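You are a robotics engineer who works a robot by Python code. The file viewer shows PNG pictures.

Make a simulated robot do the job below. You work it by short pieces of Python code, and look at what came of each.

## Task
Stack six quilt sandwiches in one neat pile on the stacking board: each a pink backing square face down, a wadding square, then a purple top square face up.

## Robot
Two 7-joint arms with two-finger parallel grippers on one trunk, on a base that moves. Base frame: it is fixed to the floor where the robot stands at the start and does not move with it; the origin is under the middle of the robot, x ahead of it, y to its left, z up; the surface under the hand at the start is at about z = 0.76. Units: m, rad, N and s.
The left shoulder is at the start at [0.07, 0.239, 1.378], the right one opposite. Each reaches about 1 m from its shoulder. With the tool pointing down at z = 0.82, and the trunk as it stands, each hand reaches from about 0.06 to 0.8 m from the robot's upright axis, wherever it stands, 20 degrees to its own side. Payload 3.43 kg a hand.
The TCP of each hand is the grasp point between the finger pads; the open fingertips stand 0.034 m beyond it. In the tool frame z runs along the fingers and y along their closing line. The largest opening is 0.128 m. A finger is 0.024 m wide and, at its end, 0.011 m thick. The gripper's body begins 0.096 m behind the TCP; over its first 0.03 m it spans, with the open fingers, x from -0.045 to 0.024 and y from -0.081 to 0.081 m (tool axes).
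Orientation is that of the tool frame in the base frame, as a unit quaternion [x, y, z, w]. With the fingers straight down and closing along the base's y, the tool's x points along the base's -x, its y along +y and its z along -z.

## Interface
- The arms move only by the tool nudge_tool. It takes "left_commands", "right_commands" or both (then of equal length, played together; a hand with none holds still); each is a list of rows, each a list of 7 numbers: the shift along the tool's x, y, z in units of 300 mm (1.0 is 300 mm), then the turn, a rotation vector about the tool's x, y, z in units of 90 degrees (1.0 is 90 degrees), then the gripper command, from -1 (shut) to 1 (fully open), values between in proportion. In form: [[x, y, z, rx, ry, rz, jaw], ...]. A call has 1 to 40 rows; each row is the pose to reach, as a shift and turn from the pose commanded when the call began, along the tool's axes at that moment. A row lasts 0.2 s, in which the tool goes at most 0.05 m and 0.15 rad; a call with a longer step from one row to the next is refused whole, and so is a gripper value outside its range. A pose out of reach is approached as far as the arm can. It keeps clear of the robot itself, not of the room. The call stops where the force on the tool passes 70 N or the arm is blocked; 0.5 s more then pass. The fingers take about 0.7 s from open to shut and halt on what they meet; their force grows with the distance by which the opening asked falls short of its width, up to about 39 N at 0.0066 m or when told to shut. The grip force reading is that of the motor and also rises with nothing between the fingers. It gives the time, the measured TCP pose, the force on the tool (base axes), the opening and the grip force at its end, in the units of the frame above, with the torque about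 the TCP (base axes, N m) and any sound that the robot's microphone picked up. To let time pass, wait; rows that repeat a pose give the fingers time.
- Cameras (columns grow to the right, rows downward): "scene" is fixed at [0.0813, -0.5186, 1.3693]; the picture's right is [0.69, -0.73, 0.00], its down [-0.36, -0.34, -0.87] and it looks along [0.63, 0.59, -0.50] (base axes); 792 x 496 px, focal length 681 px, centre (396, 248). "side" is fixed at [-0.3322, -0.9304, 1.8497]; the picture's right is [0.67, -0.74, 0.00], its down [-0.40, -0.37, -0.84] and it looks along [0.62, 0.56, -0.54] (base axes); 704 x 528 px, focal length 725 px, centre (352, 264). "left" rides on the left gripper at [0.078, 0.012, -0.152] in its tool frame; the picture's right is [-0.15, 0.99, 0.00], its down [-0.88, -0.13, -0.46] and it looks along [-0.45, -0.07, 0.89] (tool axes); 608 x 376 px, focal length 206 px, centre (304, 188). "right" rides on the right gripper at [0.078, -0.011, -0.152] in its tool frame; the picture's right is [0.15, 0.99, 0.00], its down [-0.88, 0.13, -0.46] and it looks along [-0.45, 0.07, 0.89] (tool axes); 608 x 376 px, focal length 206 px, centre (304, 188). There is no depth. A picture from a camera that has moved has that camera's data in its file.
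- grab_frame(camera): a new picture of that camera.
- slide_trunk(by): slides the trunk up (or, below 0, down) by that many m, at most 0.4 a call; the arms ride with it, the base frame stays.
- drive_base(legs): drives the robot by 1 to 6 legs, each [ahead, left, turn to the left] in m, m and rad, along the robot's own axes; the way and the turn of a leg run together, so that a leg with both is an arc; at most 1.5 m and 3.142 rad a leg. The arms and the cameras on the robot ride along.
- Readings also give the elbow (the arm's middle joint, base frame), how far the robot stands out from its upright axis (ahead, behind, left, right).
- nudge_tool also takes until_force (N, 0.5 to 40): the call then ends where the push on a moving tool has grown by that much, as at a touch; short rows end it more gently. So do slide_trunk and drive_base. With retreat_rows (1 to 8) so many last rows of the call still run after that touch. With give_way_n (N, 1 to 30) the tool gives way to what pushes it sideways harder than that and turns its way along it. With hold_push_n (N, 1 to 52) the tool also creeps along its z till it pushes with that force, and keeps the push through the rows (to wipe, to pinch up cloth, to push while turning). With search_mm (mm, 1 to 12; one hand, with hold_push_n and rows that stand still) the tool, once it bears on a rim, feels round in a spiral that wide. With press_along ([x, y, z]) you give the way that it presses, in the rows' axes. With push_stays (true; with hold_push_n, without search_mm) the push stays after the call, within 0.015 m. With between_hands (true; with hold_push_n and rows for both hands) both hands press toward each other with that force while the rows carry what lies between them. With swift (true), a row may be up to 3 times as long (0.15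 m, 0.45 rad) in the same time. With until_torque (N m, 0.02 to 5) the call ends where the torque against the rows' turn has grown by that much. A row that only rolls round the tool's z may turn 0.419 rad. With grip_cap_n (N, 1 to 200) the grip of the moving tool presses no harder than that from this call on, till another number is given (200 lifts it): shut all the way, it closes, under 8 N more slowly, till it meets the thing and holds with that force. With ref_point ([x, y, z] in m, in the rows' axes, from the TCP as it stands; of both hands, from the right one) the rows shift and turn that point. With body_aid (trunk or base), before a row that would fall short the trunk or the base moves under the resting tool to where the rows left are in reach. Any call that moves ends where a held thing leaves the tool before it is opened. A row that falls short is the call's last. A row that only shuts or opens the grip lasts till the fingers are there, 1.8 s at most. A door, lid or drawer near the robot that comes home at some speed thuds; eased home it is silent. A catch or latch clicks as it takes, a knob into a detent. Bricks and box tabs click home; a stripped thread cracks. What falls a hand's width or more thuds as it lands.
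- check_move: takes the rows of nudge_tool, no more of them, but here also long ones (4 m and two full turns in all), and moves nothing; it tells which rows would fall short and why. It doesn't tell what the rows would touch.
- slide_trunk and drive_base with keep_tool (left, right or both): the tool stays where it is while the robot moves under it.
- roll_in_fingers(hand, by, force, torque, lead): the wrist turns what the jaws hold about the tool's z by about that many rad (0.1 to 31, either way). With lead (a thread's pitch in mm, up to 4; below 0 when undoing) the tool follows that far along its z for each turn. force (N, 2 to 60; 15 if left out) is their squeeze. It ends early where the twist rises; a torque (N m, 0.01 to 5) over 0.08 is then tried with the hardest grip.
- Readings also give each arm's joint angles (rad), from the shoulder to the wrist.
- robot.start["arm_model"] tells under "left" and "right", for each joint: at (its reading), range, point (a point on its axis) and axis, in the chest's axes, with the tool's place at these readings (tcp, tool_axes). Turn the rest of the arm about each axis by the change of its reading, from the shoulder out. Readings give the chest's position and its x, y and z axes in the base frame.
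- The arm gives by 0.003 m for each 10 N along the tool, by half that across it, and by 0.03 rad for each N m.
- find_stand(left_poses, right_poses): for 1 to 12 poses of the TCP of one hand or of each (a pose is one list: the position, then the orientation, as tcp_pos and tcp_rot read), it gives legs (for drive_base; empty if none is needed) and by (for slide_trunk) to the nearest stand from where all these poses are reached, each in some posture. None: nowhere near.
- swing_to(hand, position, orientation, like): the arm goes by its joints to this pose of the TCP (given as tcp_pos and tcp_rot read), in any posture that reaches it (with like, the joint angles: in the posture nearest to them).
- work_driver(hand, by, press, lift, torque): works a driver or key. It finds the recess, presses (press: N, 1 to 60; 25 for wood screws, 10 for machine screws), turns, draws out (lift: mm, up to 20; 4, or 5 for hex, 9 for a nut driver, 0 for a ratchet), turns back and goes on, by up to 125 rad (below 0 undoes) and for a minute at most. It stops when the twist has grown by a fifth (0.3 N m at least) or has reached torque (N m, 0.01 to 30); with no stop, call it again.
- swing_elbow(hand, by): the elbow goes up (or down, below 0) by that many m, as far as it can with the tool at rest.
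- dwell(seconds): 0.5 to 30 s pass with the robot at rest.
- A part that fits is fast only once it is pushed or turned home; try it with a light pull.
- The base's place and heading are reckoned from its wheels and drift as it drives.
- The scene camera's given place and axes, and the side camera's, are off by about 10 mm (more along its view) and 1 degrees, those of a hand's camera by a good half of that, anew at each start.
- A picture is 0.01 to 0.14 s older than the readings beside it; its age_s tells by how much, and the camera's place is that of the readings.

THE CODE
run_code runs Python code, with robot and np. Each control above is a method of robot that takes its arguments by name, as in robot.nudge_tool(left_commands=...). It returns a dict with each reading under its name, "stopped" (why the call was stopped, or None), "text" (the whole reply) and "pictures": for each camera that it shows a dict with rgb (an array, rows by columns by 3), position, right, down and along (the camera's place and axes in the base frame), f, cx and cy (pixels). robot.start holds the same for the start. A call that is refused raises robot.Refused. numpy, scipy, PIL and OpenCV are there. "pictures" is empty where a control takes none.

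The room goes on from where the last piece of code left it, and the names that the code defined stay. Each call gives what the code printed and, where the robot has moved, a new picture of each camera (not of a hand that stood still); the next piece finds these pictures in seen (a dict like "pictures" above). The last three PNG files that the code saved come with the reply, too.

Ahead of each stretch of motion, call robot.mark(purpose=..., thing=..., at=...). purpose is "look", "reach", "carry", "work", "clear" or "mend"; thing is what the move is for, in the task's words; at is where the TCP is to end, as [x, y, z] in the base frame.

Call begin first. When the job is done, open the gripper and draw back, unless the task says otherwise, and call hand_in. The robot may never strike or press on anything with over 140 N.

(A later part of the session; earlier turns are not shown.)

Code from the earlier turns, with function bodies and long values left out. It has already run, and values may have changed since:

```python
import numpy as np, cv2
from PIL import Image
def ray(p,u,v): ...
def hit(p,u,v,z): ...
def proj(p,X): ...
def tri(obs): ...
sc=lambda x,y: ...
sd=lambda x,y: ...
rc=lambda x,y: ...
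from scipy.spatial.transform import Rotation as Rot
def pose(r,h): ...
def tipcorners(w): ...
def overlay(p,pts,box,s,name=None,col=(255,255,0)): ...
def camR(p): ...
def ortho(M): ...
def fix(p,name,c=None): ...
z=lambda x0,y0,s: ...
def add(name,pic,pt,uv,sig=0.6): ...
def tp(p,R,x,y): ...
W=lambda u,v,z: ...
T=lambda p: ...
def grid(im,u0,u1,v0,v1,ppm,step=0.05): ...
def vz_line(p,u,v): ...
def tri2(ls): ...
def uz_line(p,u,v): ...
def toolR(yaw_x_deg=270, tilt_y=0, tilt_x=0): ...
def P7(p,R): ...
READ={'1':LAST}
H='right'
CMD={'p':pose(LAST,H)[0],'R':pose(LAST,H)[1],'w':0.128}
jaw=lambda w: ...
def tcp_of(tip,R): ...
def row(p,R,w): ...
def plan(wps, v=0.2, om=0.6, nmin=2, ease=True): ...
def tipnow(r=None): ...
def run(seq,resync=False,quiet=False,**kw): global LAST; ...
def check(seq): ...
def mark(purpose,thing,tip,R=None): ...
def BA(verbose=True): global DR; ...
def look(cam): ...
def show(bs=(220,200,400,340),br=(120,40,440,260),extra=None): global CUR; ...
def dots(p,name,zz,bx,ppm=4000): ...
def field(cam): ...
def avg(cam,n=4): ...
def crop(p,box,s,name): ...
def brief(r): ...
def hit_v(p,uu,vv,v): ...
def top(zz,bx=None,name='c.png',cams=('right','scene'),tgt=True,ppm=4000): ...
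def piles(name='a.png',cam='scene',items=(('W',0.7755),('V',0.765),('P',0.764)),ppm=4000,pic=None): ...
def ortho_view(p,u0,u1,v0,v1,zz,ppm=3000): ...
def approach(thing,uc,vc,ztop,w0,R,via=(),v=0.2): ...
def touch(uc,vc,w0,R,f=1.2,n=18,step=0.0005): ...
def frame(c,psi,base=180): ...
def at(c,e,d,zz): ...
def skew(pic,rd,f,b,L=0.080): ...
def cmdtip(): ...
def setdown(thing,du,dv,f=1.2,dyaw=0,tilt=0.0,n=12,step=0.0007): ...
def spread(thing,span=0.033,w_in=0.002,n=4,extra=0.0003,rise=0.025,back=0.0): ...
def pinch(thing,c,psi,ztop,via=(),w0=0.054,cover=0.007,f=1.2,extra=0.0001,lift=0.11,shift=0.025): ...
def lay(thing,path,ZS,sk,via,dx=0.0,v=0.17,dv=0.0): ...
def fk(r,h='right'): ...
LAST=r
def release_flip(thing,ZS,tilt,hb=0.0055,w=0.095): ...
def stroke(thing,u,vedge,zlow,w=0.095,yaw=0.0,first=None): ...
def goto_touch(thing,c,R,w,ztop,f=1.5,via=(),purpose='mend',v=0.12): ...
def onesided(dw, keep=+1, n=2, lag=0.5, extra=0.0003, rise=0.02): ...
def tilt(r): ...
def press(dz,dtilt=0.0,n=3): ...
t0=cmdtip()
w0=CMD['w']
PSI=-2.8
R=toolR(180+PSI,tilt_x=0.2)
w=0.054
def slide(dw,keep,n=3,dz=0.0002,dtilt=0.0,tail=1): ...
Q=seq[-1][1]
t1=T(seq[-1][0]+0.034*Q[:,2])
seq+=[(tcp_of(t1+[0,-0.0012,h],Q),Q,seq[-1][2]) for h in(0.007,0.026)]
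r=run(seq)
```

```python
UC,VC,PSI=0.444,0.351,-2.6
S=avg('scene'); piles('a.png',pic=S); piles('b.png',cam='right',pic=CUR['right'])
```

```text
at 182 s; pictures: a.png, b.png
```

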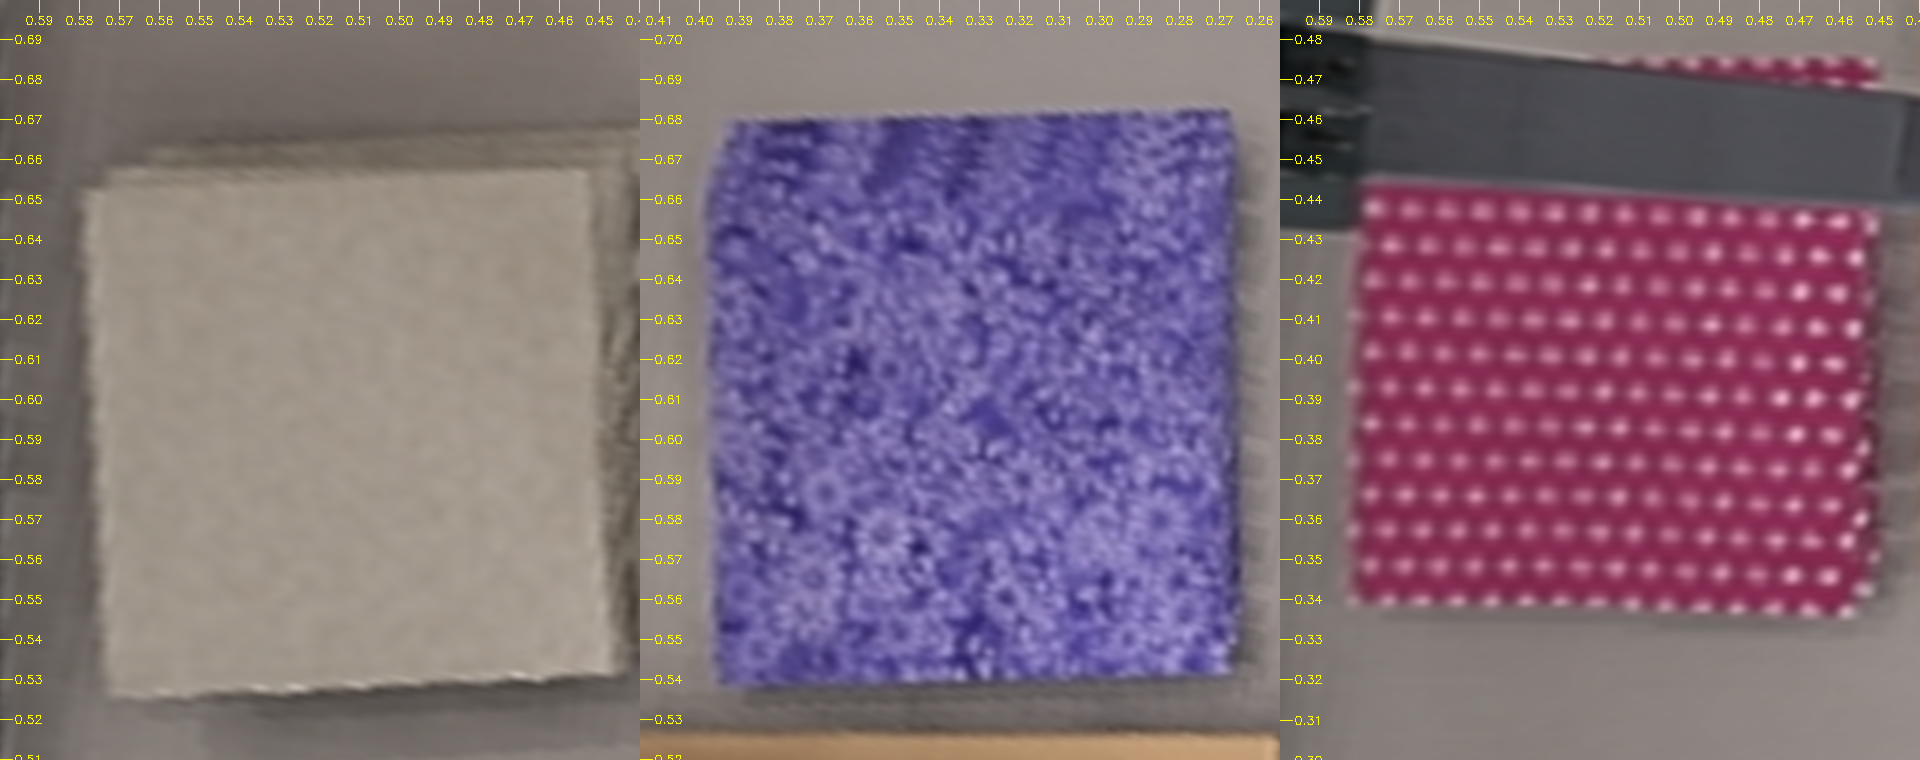

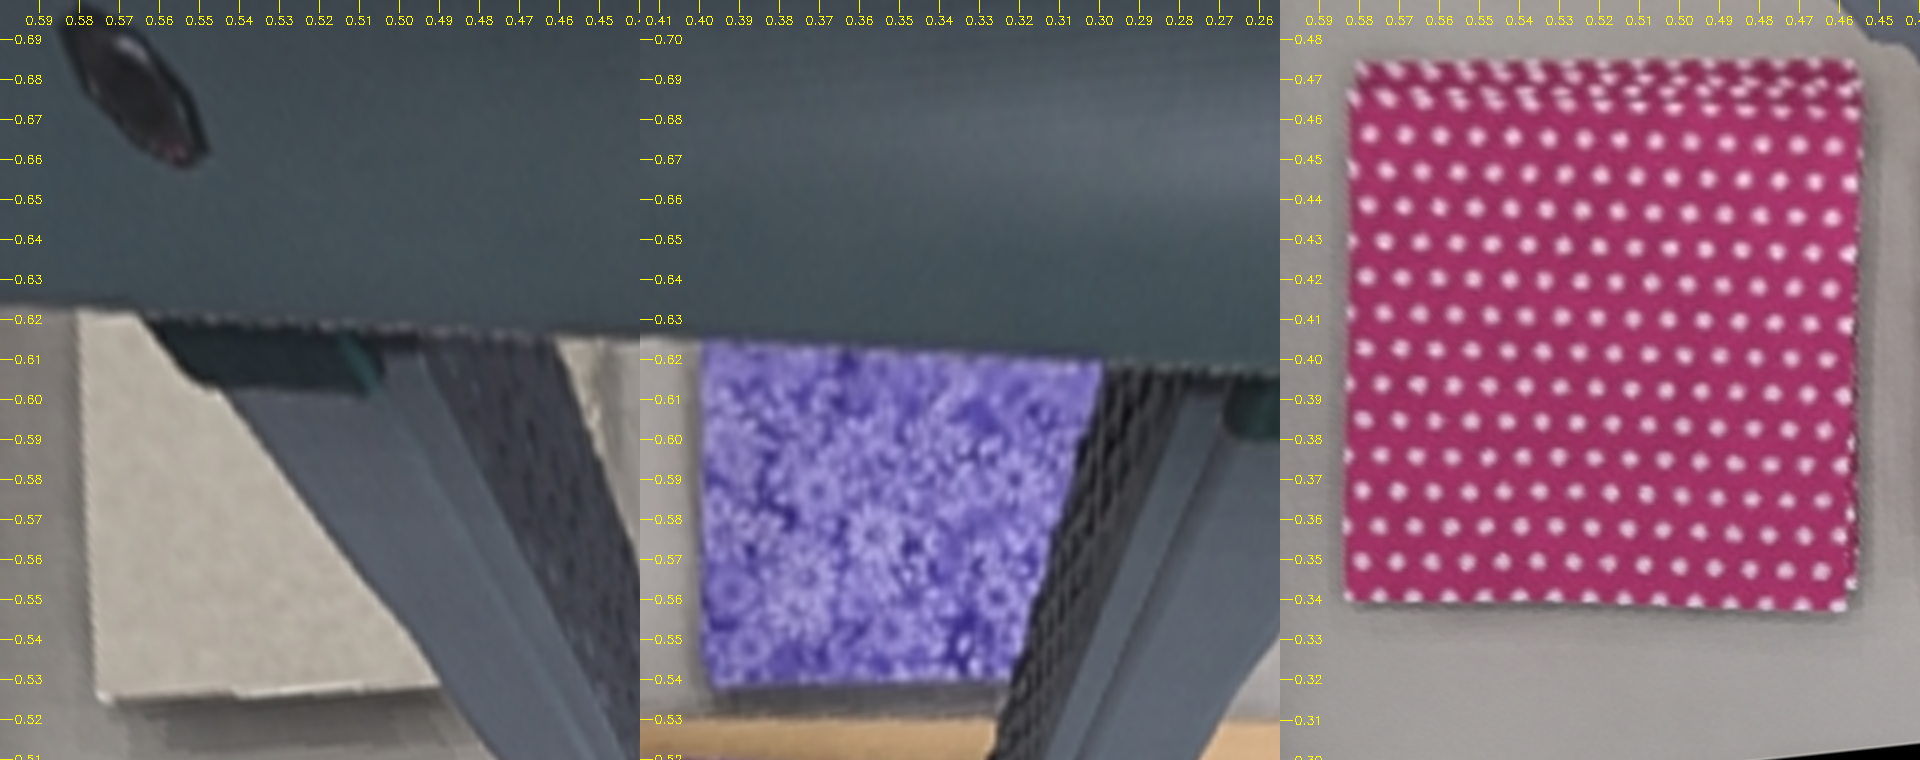

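```python
def hover(thing,c,psi,ztop,via=(),base=180,w0=0.054,cover=0.007,h=0.004,side=0.0):
    CMD['p'],CMD['R']=pose(LAST,H)
    R,e,ex=frame(c,psi,base); t=at(np.array(c)+side*ex,e,-0.0635+cover+w0/2,ztop)
    mark('reach',thing,t,R)
    seq=plan([(p[0],p[1],w0) if len(p)==2 else (p,R,w0) for p in via]+[((t[0],t[1],ztop+0.014),R,w0),((t[0],t[1],ztop+h),R,w0)],v=0.2)
    txt=check(seq)
    if 'every row' not in txt: print(txt); raise RuntimeError('reach')
    run(seq); HOV.update(t=np.array(t),R=R,e=e,ex=ex,w0=w0,c=c,psi=psi,base=base,ztop=ztop,cover=cover,side=side); print('aim',np.round(t,4),'tilt',tilt(LAST))
HOV={}
def grab(thing,c=None,psi=None,f=1.2,extra=0.0001,lift=0.11,shift=0.025,dtilt=0.0):
    c=HOV['c'] if c is None else c; psi=HOV['psi'] if psi is None else psi; w0=HOV['w0']
    R,e,ex=frame(c,psi,HOV['base']); t=at(np.array(c)+HOV['side']*ex,e,-0.0635+HOV['cover']+w0/2,HOV['ztop'])
    R=R@Rot.from_euler('x',dtilt,degrees=True).as_matrix()
    err=np.clip(np.array(t[:2])-tipnow()[:2],-0.006,0.006); t0=cmdtip()
    r=run([(tcp_of(t0+[*(err*min(i,2)/2),-0.0007*i],R),R,w0) for i in range(1,16)],until_force=f)
    if not r['stopped']: print('NO TOUCH'); return False
    READ['touch']=r; print('tilt',tilt(r))
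    mark('work',thing,tipnow(),R)
    p=CMD['p']+extra*CMD['R'][:,2]
    r=run([(p,CMD['R'],w) for w in (w0-0.008,w0-0.016,w0-0.025,w0-0.034,0.010,0.0)])
    if r['right_width']<0.001: print('EMPTY'); return False
    if lift:
        t0=tipnow(); mark('carry',thing,at(t0,e,shift,t0[2]+lift),R)
        run(plan([(at(t0,e,0.003,t0[2]+0.035),R,0.0),(at(t0,e,shift,t0[2]+lift),R,0.0)],v=0.14))
    return True
def srcview(k,zz,c,psi,name='c.png',cams=('right','scene'),ppm=4000,half=0.09):
    bx=(round(c[0]-half,3),round(c[0]+half,3),round(c[1]-half,3),round(c[1]+half,3)); ims=[]
    a=np.radians(psi); eu=np.array([np.cos(a),np.sin(a)]); ev=np.array([-np.sin(a),np.cos(a)])
    for cam in cams:
        im=grid(ortho_view(fix(CUR[cam],cam),*bx,zz,ppm),*bx,ppm,0.02)
        for su,sv in((-1,-1),(-1,1),(1,-1),(1,1),(0,1),(0,-1),(1,0),(-1,0)):
            q=np.array(c)+0.0635*(su*eu+sv*ev); cv2.drawMarker(im,(int((bx[3]-q[1])*ppm),int((bx[1]-q[0])*ppm)),(0,255,0),cv2.MARKER_CROSS,16,1)
        ims.append(im)
    Image.fromarray(np.hstack(ims)).save(name)
def cap():
    global CUR
    CUR={c:look(c) for c in('scene','right','side')}
hover('wadding square',(0.593,0.5175),2.6,0.7745,via=[(0.52,0.44,0.815)])
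cap(); srcview('W',0.773,(0.593,0.5175),2.6)
```

```text
t 183.6 tip [0.5938 0.4894 0.7794] F [-0.14  0.02 -0.8 ] w 0.0544 g 0.0 elb [0.64 0.19 1.22] chz 1.3746 stop  []
aim [0.5943 0.488  0.7745] tilt (np.float64(0.08), np.float64(0.14))
at 184 s; pictures: scene, right, side, c.png
```

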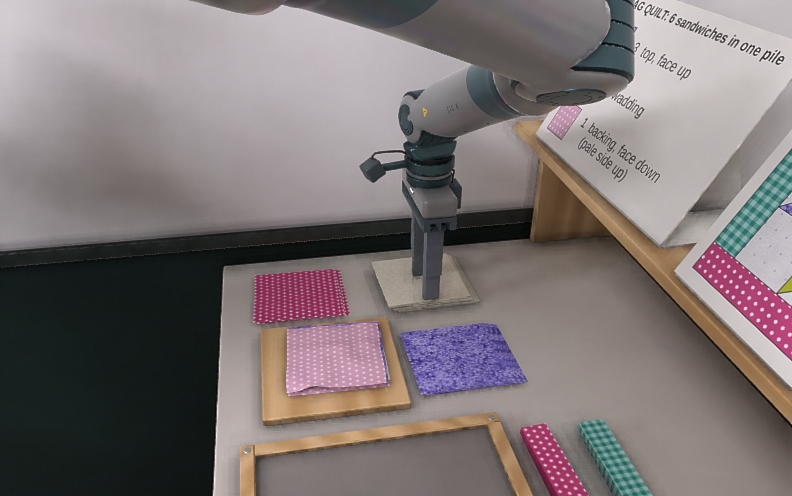

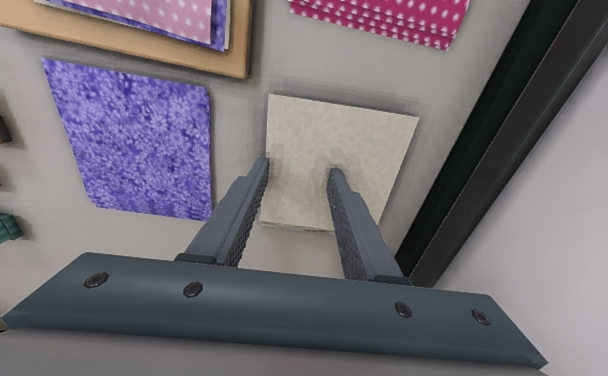

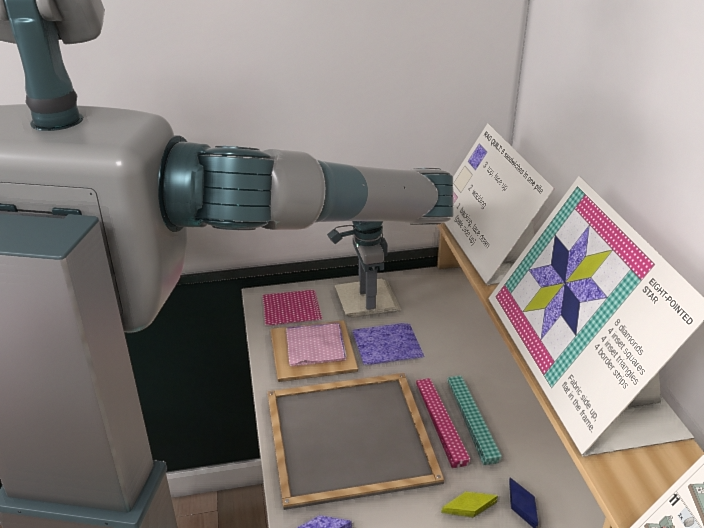

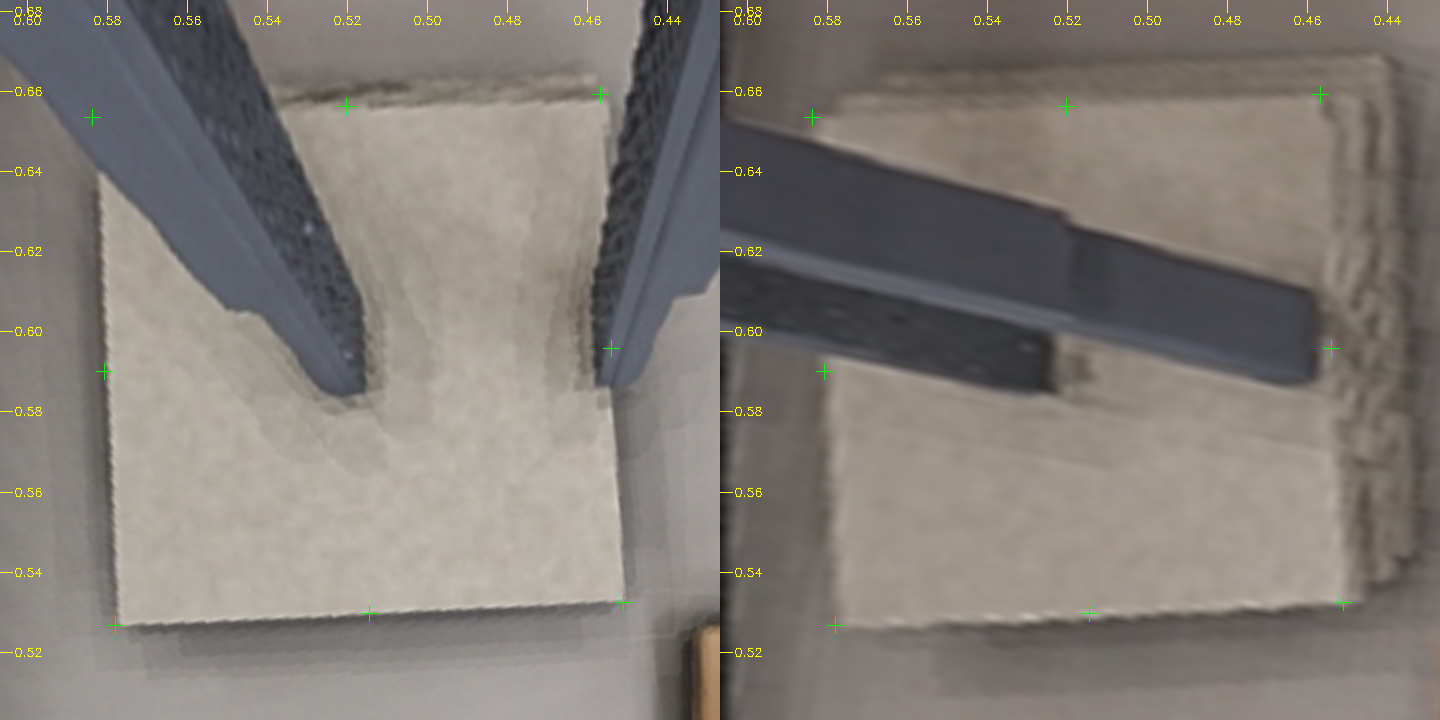

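```python
p0=robot.start['pictures']['right']; tp,tR=pose(robot.start,'right')
Rc0=ortho(camR(p0)); MR=tR.T@Rc0; MP=tR.T@(np.array(p0['position'])-tp); print(MP,MR.round(3))
def camtool(p=None):
    p=p or look('right'); Rt=ortho(camR(p))@MR.T; return np.array(p['position'])-Rt@MP,Rt
def camtip(p=None):
    a,Rt=camtool(p); return T(a+0.034*Rt[:,2])
print(camtip(CUR['right']).round(4),tipnow().round(4),cmdtip().round(4))
# where the inner finger faces should appear
pf=fix(CUR['right'],'right'); a,Rt=camtool(CUR['right']); im=cv2.resize(CUR['right']['rgb'][130:200,240:370],None,fx=9,fy=9,interpolation=cv2.INTER_CUBIC)
for y in(-1,1):
    for x in(-0.012,0.012):
        q=proj(pf,a+Rt@np.array([x,y*0.0272,0.034])); cv2.drawMarker(im,(int((q[0]-240+.5)*9),int((q[1]-130+.5)*9)),(0,255,0),cv2.MARKER_CROSS,16,1)
Image.fromarray(im).save('a.png')
```

```text
[ 0.07728376 -0.01115991 -0.15272386] [[ 0.148 -0.88  -0.451]
 [ 0.989  0.131  0.069]
 [-0.002 -0.457  0.89 ]]
[0.5943 0.4867 0.7793] [0.5938 0.4894 0.7794] [0.5943 0.488  0.7785]
at 184 s; pictures: a.png
```

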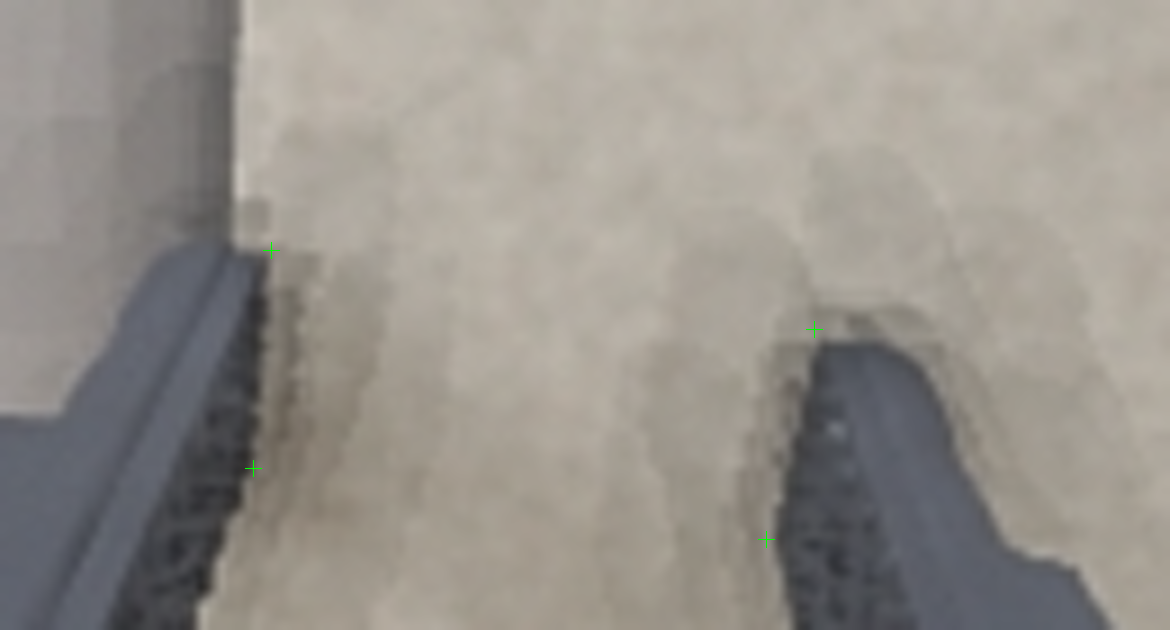

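```python
def sync():
    CMD['p'],CMD['R']=camtool()
def grab(thing,c=None,psi=None,f=1.2,extra=0.0001,lift=0.11,shift=0.025,dtilt=0.0,to=None):
    c=HOV['c'] if c is None else c; psi=HOV['psi'] if psi is None else psi; w0=HOV['w0']
    R,e,ex=frame(c,psi,HOV['base']); t=at(np.array(c)+HOV['side']*ex,e,-0.0635+HOV['cover']+w0/2,HOV['ztop'])
    R=R@Rot.from_euler('x',dtilt,degrees=True).as_matrix()
    err=np.clip(np.array(t[:2])-camtip()[:2],-0.006,0.006); t0=cmdtip()
    r=run([(tcp_of(t0+[*(err*min(i,2)/2),-0.0007*i],R),R,w0) for i in range(1,16)],until_force=f)
    if not r['stopped']: print('NO TOUCH'); return False
    READ['touch']=r; print('tilt',tilt(r))
    mark('work',thing,tipnow(),R)
    p=CMD['p']+extra*CMD['R'][:,2]
    r=run([(p,CMD['R'],w) for w in (w0-0.008,w0-0.016,w0-0.025,w0-0.034,0.010,0.0)])
    if r['right_width']<0.001: print('EMPTY'); return False
    READ['pinched']=look('right')
    if lift:
        t0=tipnow(); t1=at(t0,e,shift,t0[2]+lift); mark('carry',thing,t1,R)
        run(plan([(at(t0,e,0.003,t0[2]+0.035),R,0.0),(t1,R,0.0)],v=0.14))
    return True
ok=grab('wadding square')
cap(); crop(CUR['scene'],(340,170,520,330),7,'a.png'); crop(CUR['right'],(180,60,420,260),5,'b.png'); crop(CUR['side'],(310,210,430,330),8,'c.png')
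```

```text
t 186.2 tip [0.5935 0.49   0.7742] F [-0.24 -0.68  0.7 ] w 0.0544 g 0.6 elb [0.64 0.19 1.22] chz 1.3746 stop stopped in row 11 (right hand): the force on the tool changed by as mu []
tilt (np.float64(-0.03), np.float64(0.11))
t 188.5 tip [0.5945 0.489  0.7745] F [-0.4 -0.3  0.5] w 0.0036 g 27.4 elb [0.64 0.19 1.22] chz 1.3746 stop  []
t 190.1 tip [0.594  0.5117 0.8848] F [-0.7 -0.9  0.7] w 0.0036 g 27.7 elb [0.66 0.2  1.27] chz 1.3746 stop  []
at 190 s; pictures: scene, right, side, a.png, b.png, c.png
```

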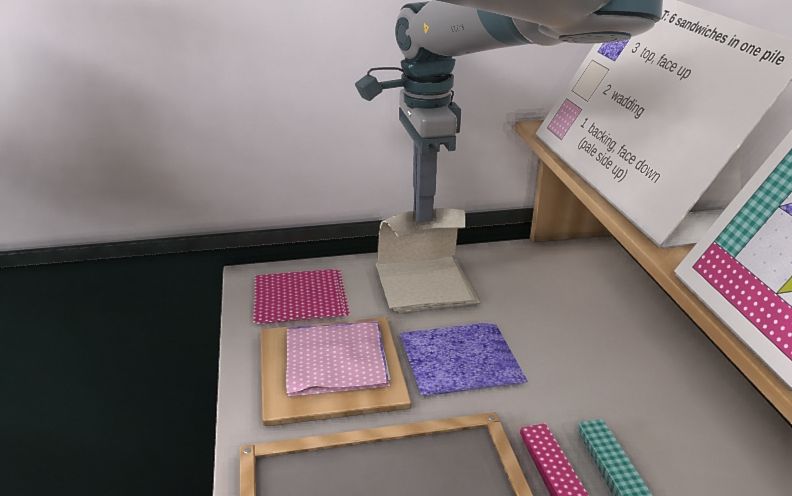

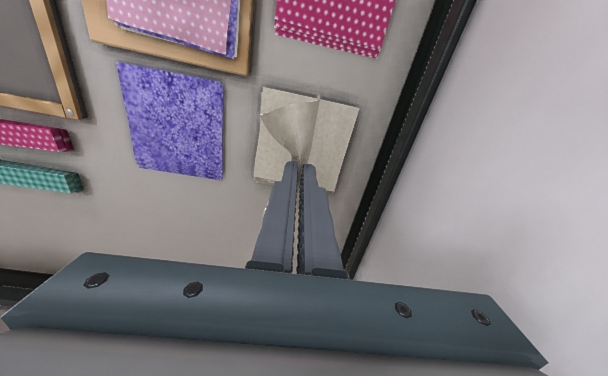

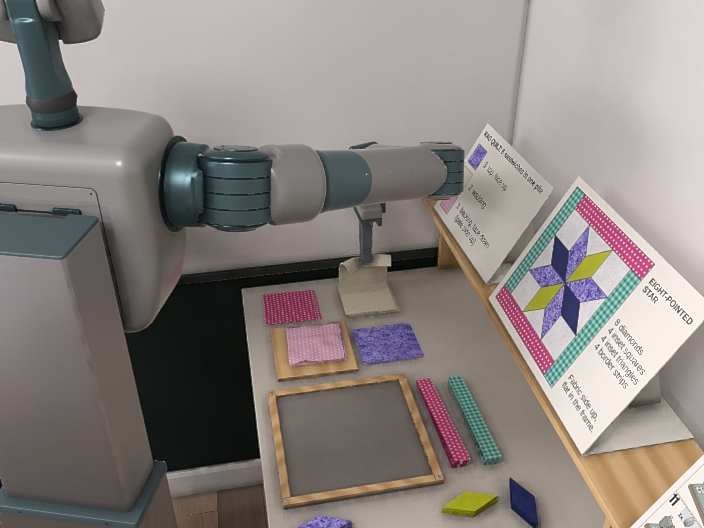

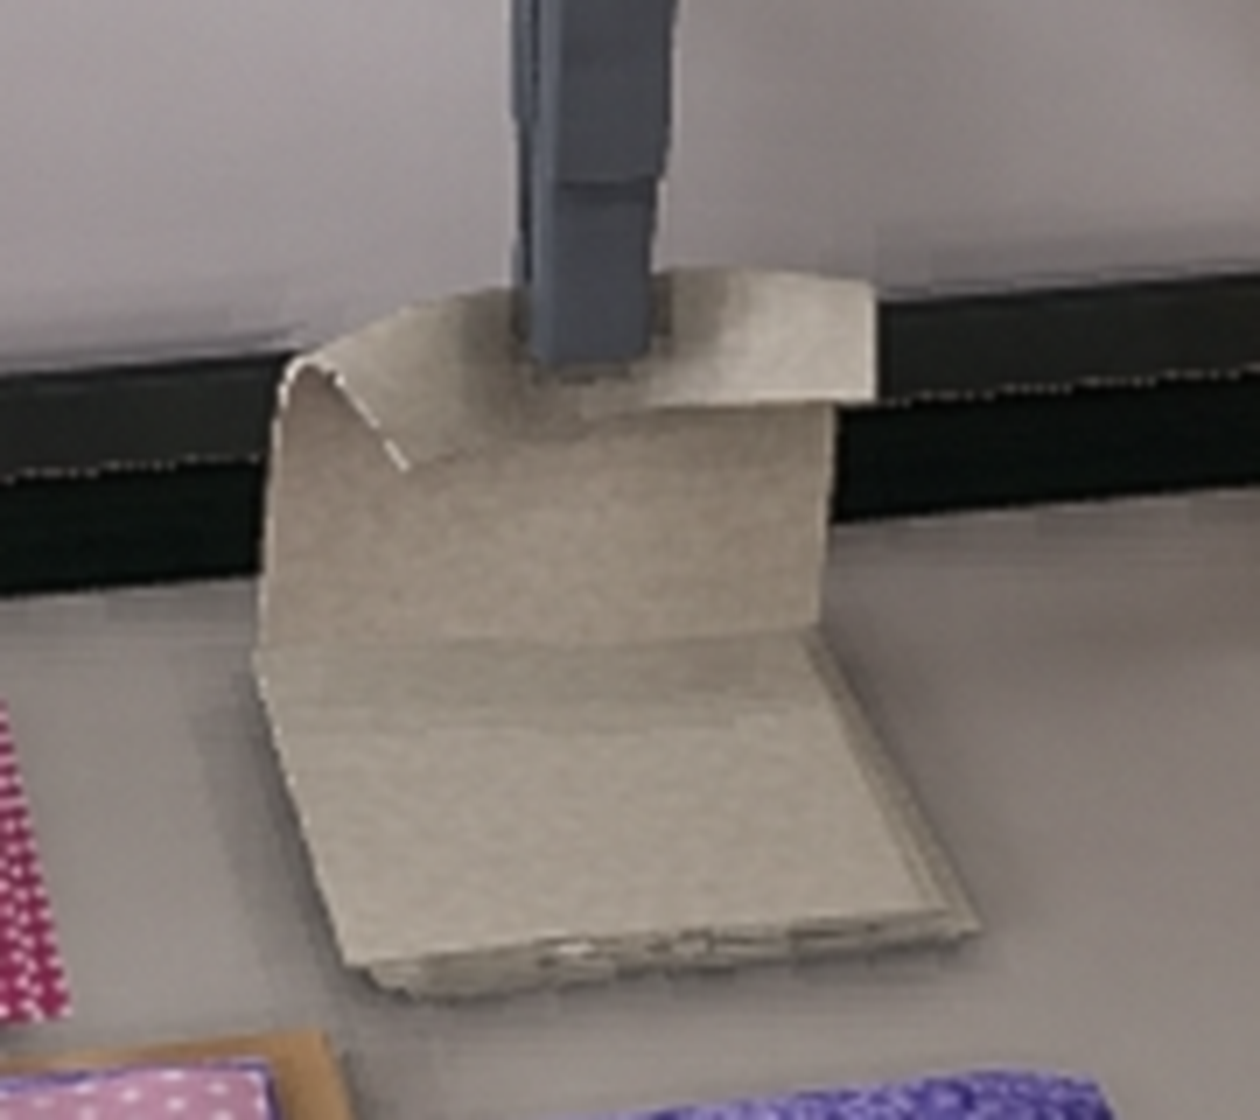

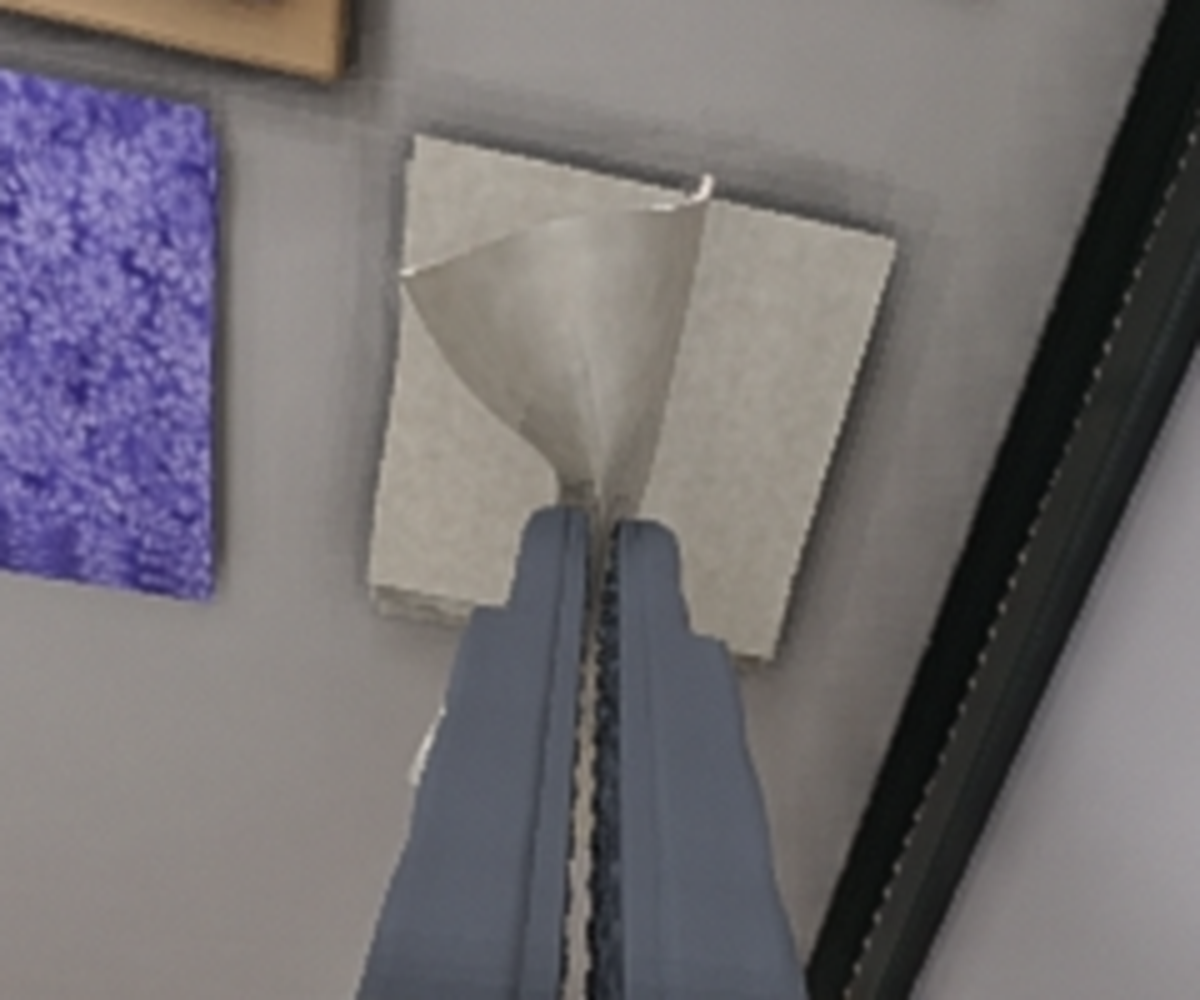

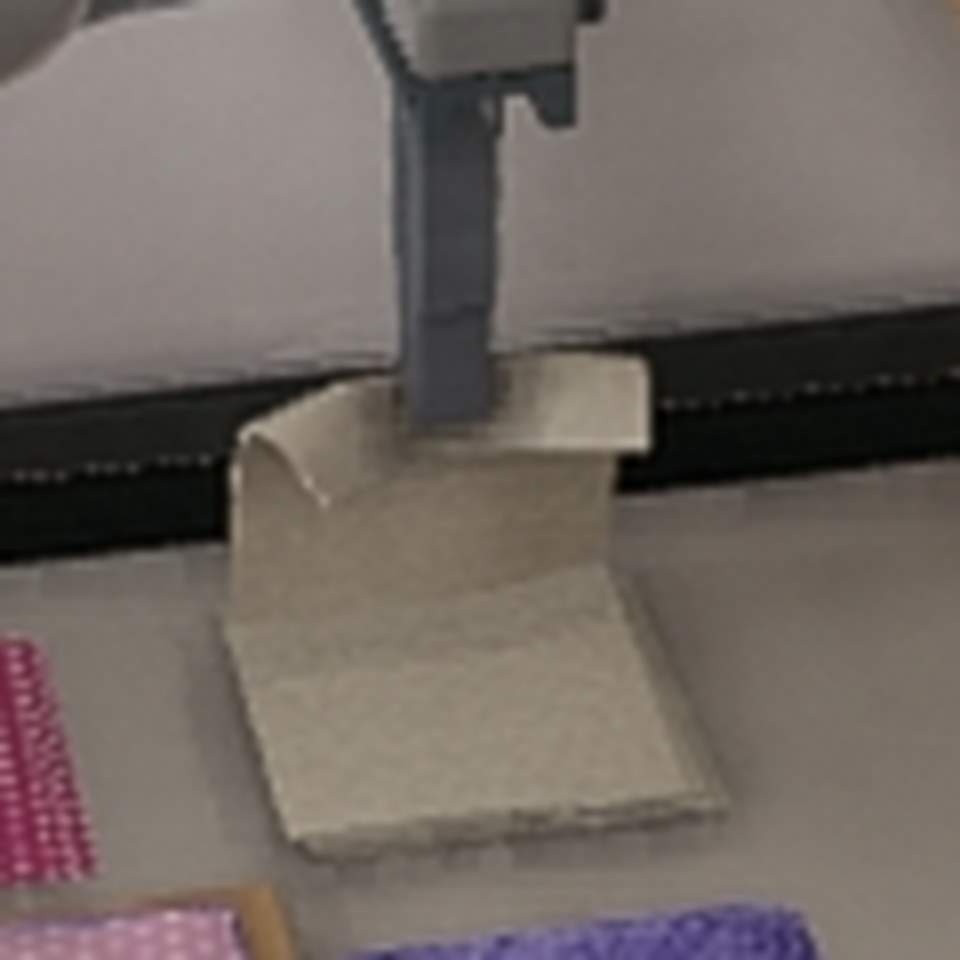

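```python
def px(x0,y0,s,x,y): return (x0+x/s-0.5,y0+y/s-0.5)
def intool(X):
    a,Rt=camtool(CUR['right']); return (Rt.T@(X-a)-[0,0,0.034]).round(4)
def tri3(**obs):
    X,res=tri([(fix(CUR[c],c),*uv) for c,uv in obs.items()]); print('table',T(X).round(4),'tool',intool(X),res); return X
tri3(scene=px(340,170,7,255,655),right=px(180,60,5,708,178),side=px(310,210,8,226,627))
tri3(scene=px(340,170,7,408,468),right=px(180,60,5,403,273),side=px(310,210,8,326,505))
tri3(scene=px(340,170,7,876,402),right=px(180,60,5,415,785),side=px(310,210,8,650,452))
tri3(scene=px(340,170,7,818,625),side=px(310,210,8,608,565))
skew(CUR['scene'],LAST,px(340,170,7,255,655),px(340,170,7,818,625),L=0.078)
```

```text
table [0.5275 0.5237 0.8011] tool [0.0668 0.0158 0.0834] [array([0.9, 0.8]), array([ 0.6, -1.8]), array([ 0.2, -0.6])]
table [0.5497 0.4703 0.8781] tool [ 0.0468 -0.0387  0.0065] [array([ 0.4, -0. ]), array([ 0.2, -1. ]), array([ 0.1, -0.1])]
table [0.652  0.483  0.8772] tool [-0.056  -0.0304  0.0076] [array([0.6, 0. ]), array([ 0. , -1.5]), array([ 0.1, -0.5])]
table [0.6587 0.5494 0.7849] tool [-0.0653  0.0358  0.0998] [array([-1.8, -1.8]), array([1.1, 1.1])]
tool frame corners [[ 0.0688  0.0081  0.0775]
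 [-0.0554 -0.0053  0.0778]] width 0.1242 mid x 0.0067 skew deg 4.9
at 190 s; pictures: none, as the robot has not moved
```

```python
def lay2(thing,path,ZS,sk,via,L,base=180,dx=0.0,dd=0.0,v=0.17,dfree=0.0635):
    # path: (d,h,tilt); sk: free end's skew toward tool +x in degrees
    sync(); yaw=base+PSI-sk; _,e,ex=frame(None,PSI,base); C=np.array((UC,VC)); P_=[]
    for d,h,tl in path:
        k=np.clip(1-(dfree-d)/L,0,1); off=-L*np.sin(np.radians(sk))*k+dx
        P_.append((at(C+ex*off,e,d+dd,ZS+h),toolR(yaw,tilt_x=tl),0.0))
    seq=plan([(p,toolR(yaw,tilt_x=path[0][2]/2),0.0) for p in via]+P_[:2],v=v)+[(tcp_of(t,R),R,w) for t,R,w in P_[2:]]
    txt=check(seq)
    if 'every row' not in txt: print(txt); raise RuntimeError('reach')
    mark('carry',thing,P_[-1][0],P_[-1][1]); r=run(seq); print('aim',np.round(P_[-1][0],4),'settled',camtip().round(4)); return r
def pathW(L):
    base=[(0.0385,0.069,0),(0.02,0.06,0),(0.008,0.05,2),(-0.006,0.032,4),(-0.011,0.019,5),(-0.0135,0.008,4)]
    k=L/0.077
    return [(0.050,L+0.018,0),(0.048,L-0.003,0)]+[(0.0635-(0.0635-d)*k,h*k if h>0.01 else h,t) for d,h,t in base]+[(0.0635-L,0.005,1)]
ZS=0.778
print(np.round(pathW(0.084),4))
r=lay2('wadding square',pathW(0.084),ZS,2.2,[(0.50,0.44,0.892)],0.084)
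show(bs=(240,280,430,440),br=(160,40,460,260)); top(0.7795)
```

```text
[[ 5.00e-02  1.02e-01  0.00e+00]
 [ 4.80e-02  8.10e-02  0.00e+00]
 [ 3.62e-02  7.53e-02  0.00e+00]
 [ 1.60e-02  6.55e-02  0.00e+00]
 [ 3.00e-03  5.45e-02  2.00e+00]
 [-1.23e-02  3.49e-02  4.00e+00]
 [-1.78e-02  2.07e-02  5.00e+00]
 [-2.05e-02  8.00e-03  4.00e+00]
 [-2.05e-02  5.00e-03  1.00e+00]]
t 194.4 tip [0.4435 0.3311 0.7818] F [-0.14  0.02  0.6 ] w 0.0036 g 27.8 elb [0.67 0.13 1.21] chz 1.3733 stop  []
aim [0.4431 0.3305 0.783 ] settled [0.443  0.3298 0.7803]
at 194 s; pictures: scene, right, side, a.png, b.png, c.png
```

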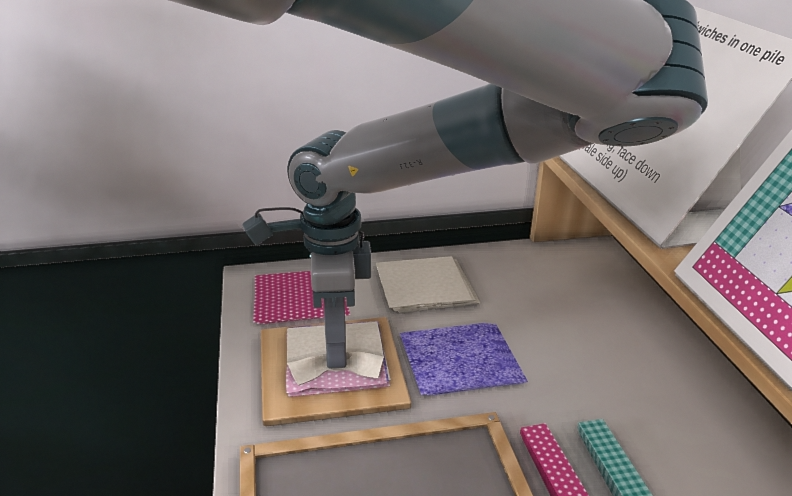

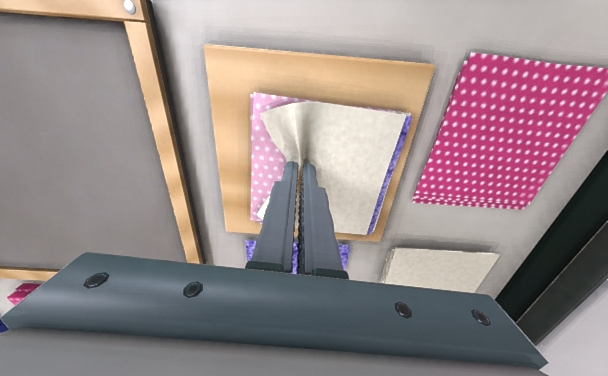

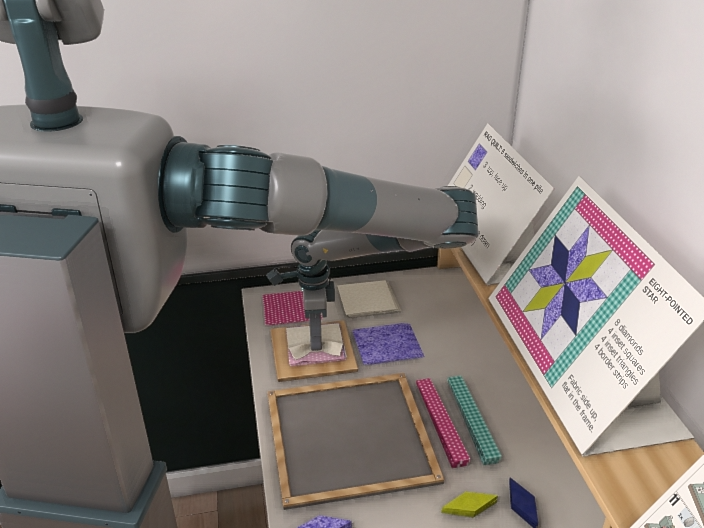

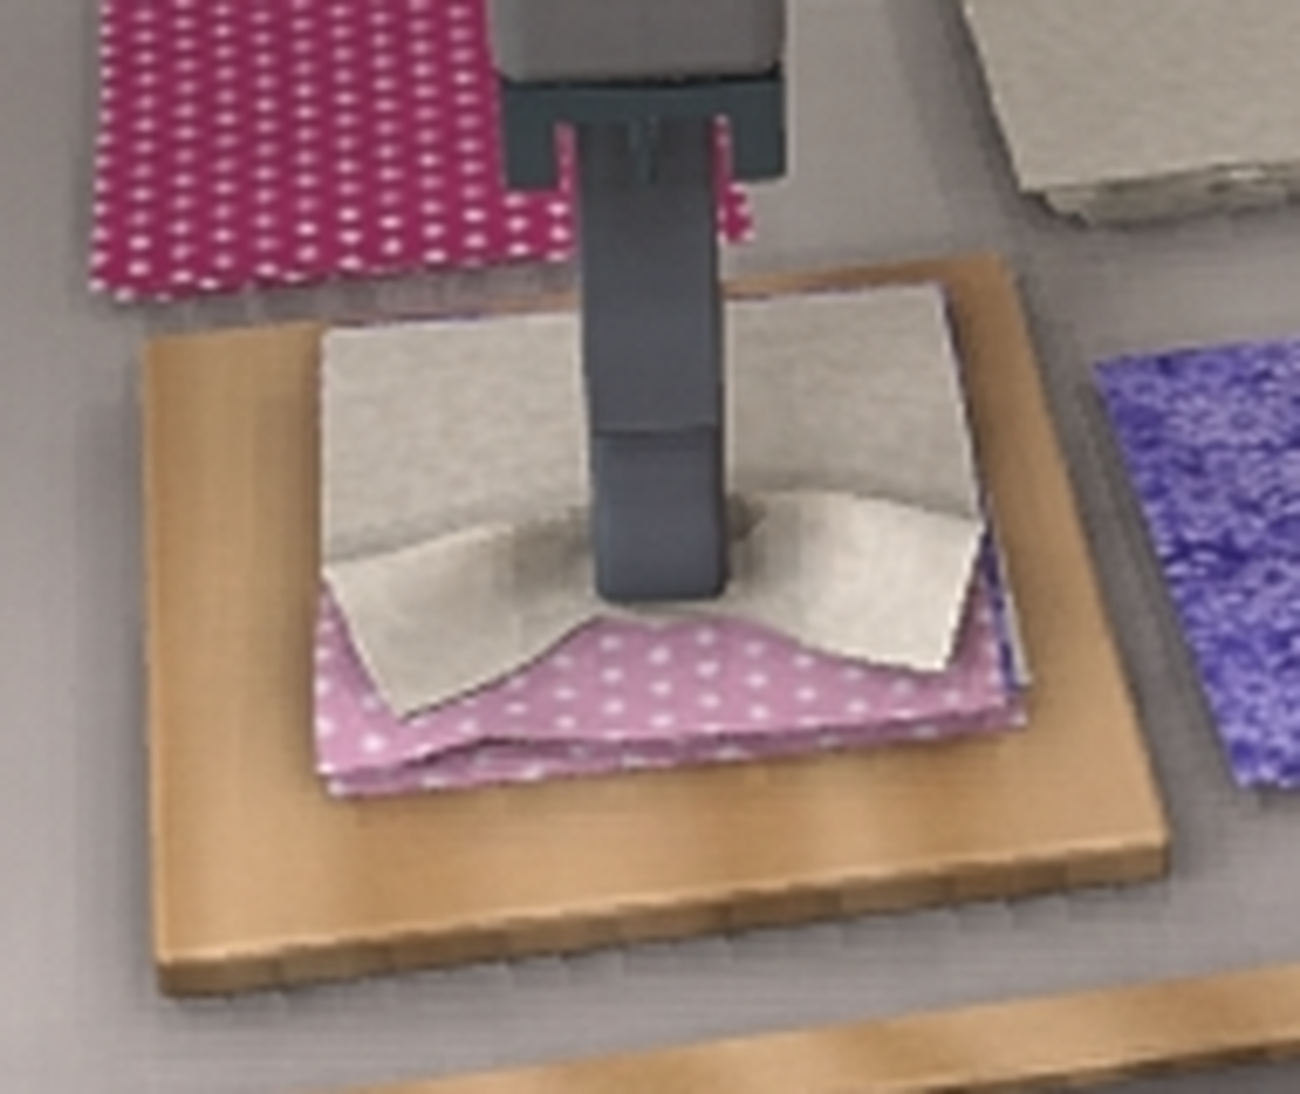

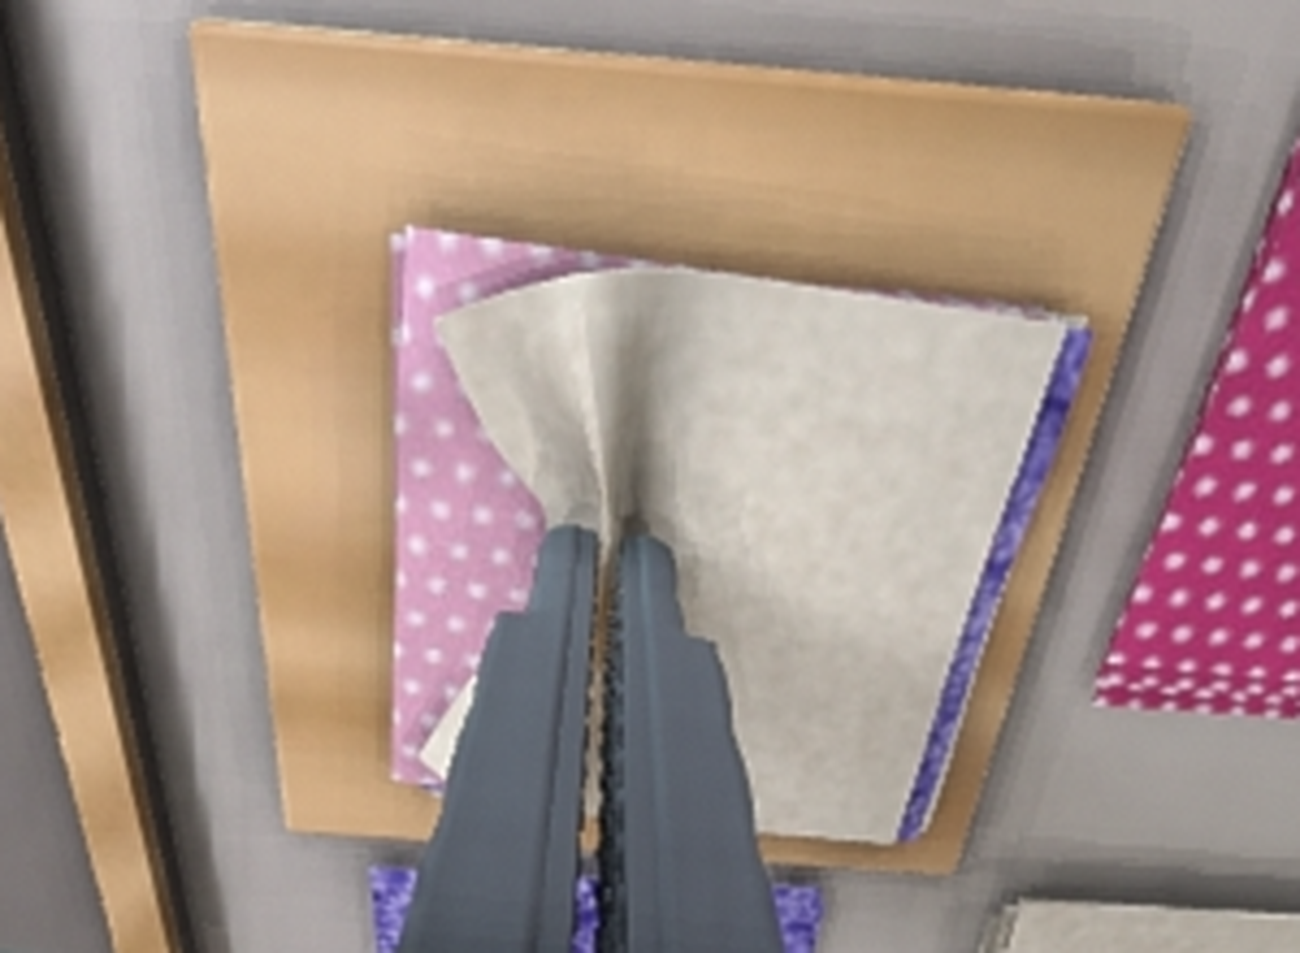

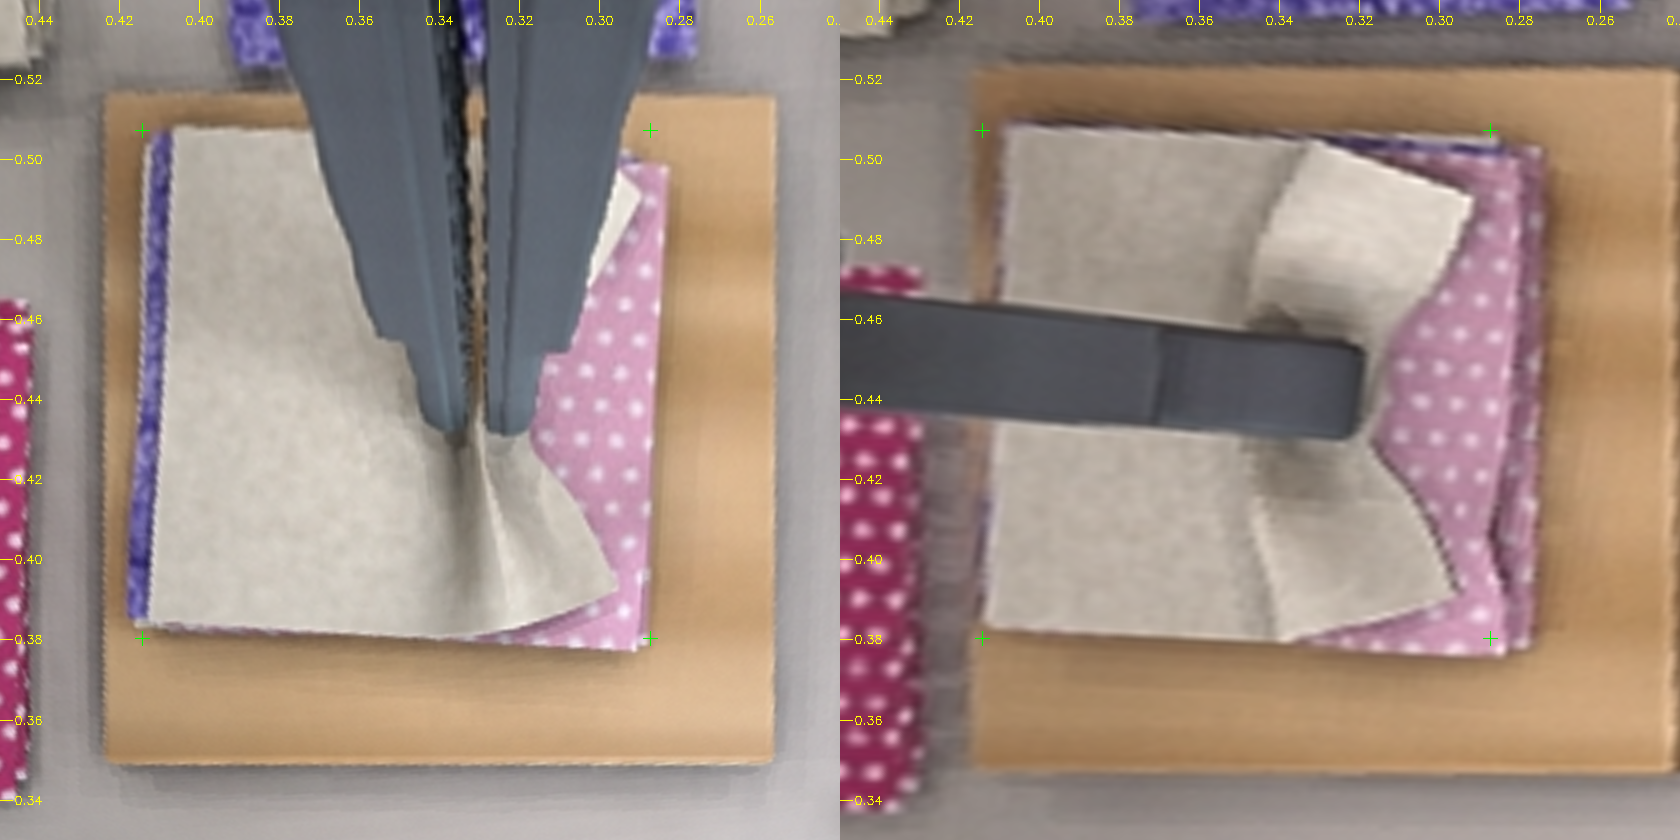

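```python
print(tilt(LAST))
def spread2(thing,span=0.033,w_in=0.002,n=4,dz=0.0003,rise=0.025,lag=1.0,dtilt=0.0,w_first=0.0,shift=0.0):
    t0=cmdtip(); Q=CMD['R']@Rot.from_euler('x',dtilt,degrees=True).as_matrix(); e=T(Q[:,1])[:2]; seq=[]
    for k in range(1,n+2):
        d=(-span/2+shift)*min(k,n)/n; a=min(max(k-lag,0),n)/n; w=w_first if a==0 else w_in+span*a
        seq.append((tcp_of(at(t0,e,d,t0[2]-dz),Q),Q,w))
    seq+=[(tcp_of(at(t0,e,d,t0[2]+h),Q),Q,w_in+span) for h in(0.006,rise)]
    mark('clear',thing,at(t0,e,d,t0[2]+rise),Q); return run(seq)
r=setdown('wadding square',0,0,f=1.2,tilt=-1.2); print(tilt(r))
r=spread2('wadding square',span=0.030,w_in=0.004,n=4,dz=0.0003,lag=0.7,shift=0.001)
show(bs=(240,280,430,440),br=(160,40,460,260)); top(0.7795)
```

```text
(np.float64(0.76), np.float64(-0.08))
t 196.9 tip [0.4429 0.3318 0.7814] F [ 0.04 -0.72  0.8 ] w 0.0036 g 27.5 elb [0.67 0.13 1.21] chz 1.3733 stop stopped in row 6 (right hand): the force on the tool changed by as muc []
(np.float64(-0.36), np.float64(-0.01))
t 198.9 tip [0.4413 0.3179 0.8049] F [ 0.08  1.06 -0.9 ] w 0.034 g 0.1 elb [0.68 0.12 1.22] chz 1.3733 stop  []
at 199 s; pictures: scene, right, side, a.png, b.png, c.png
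```

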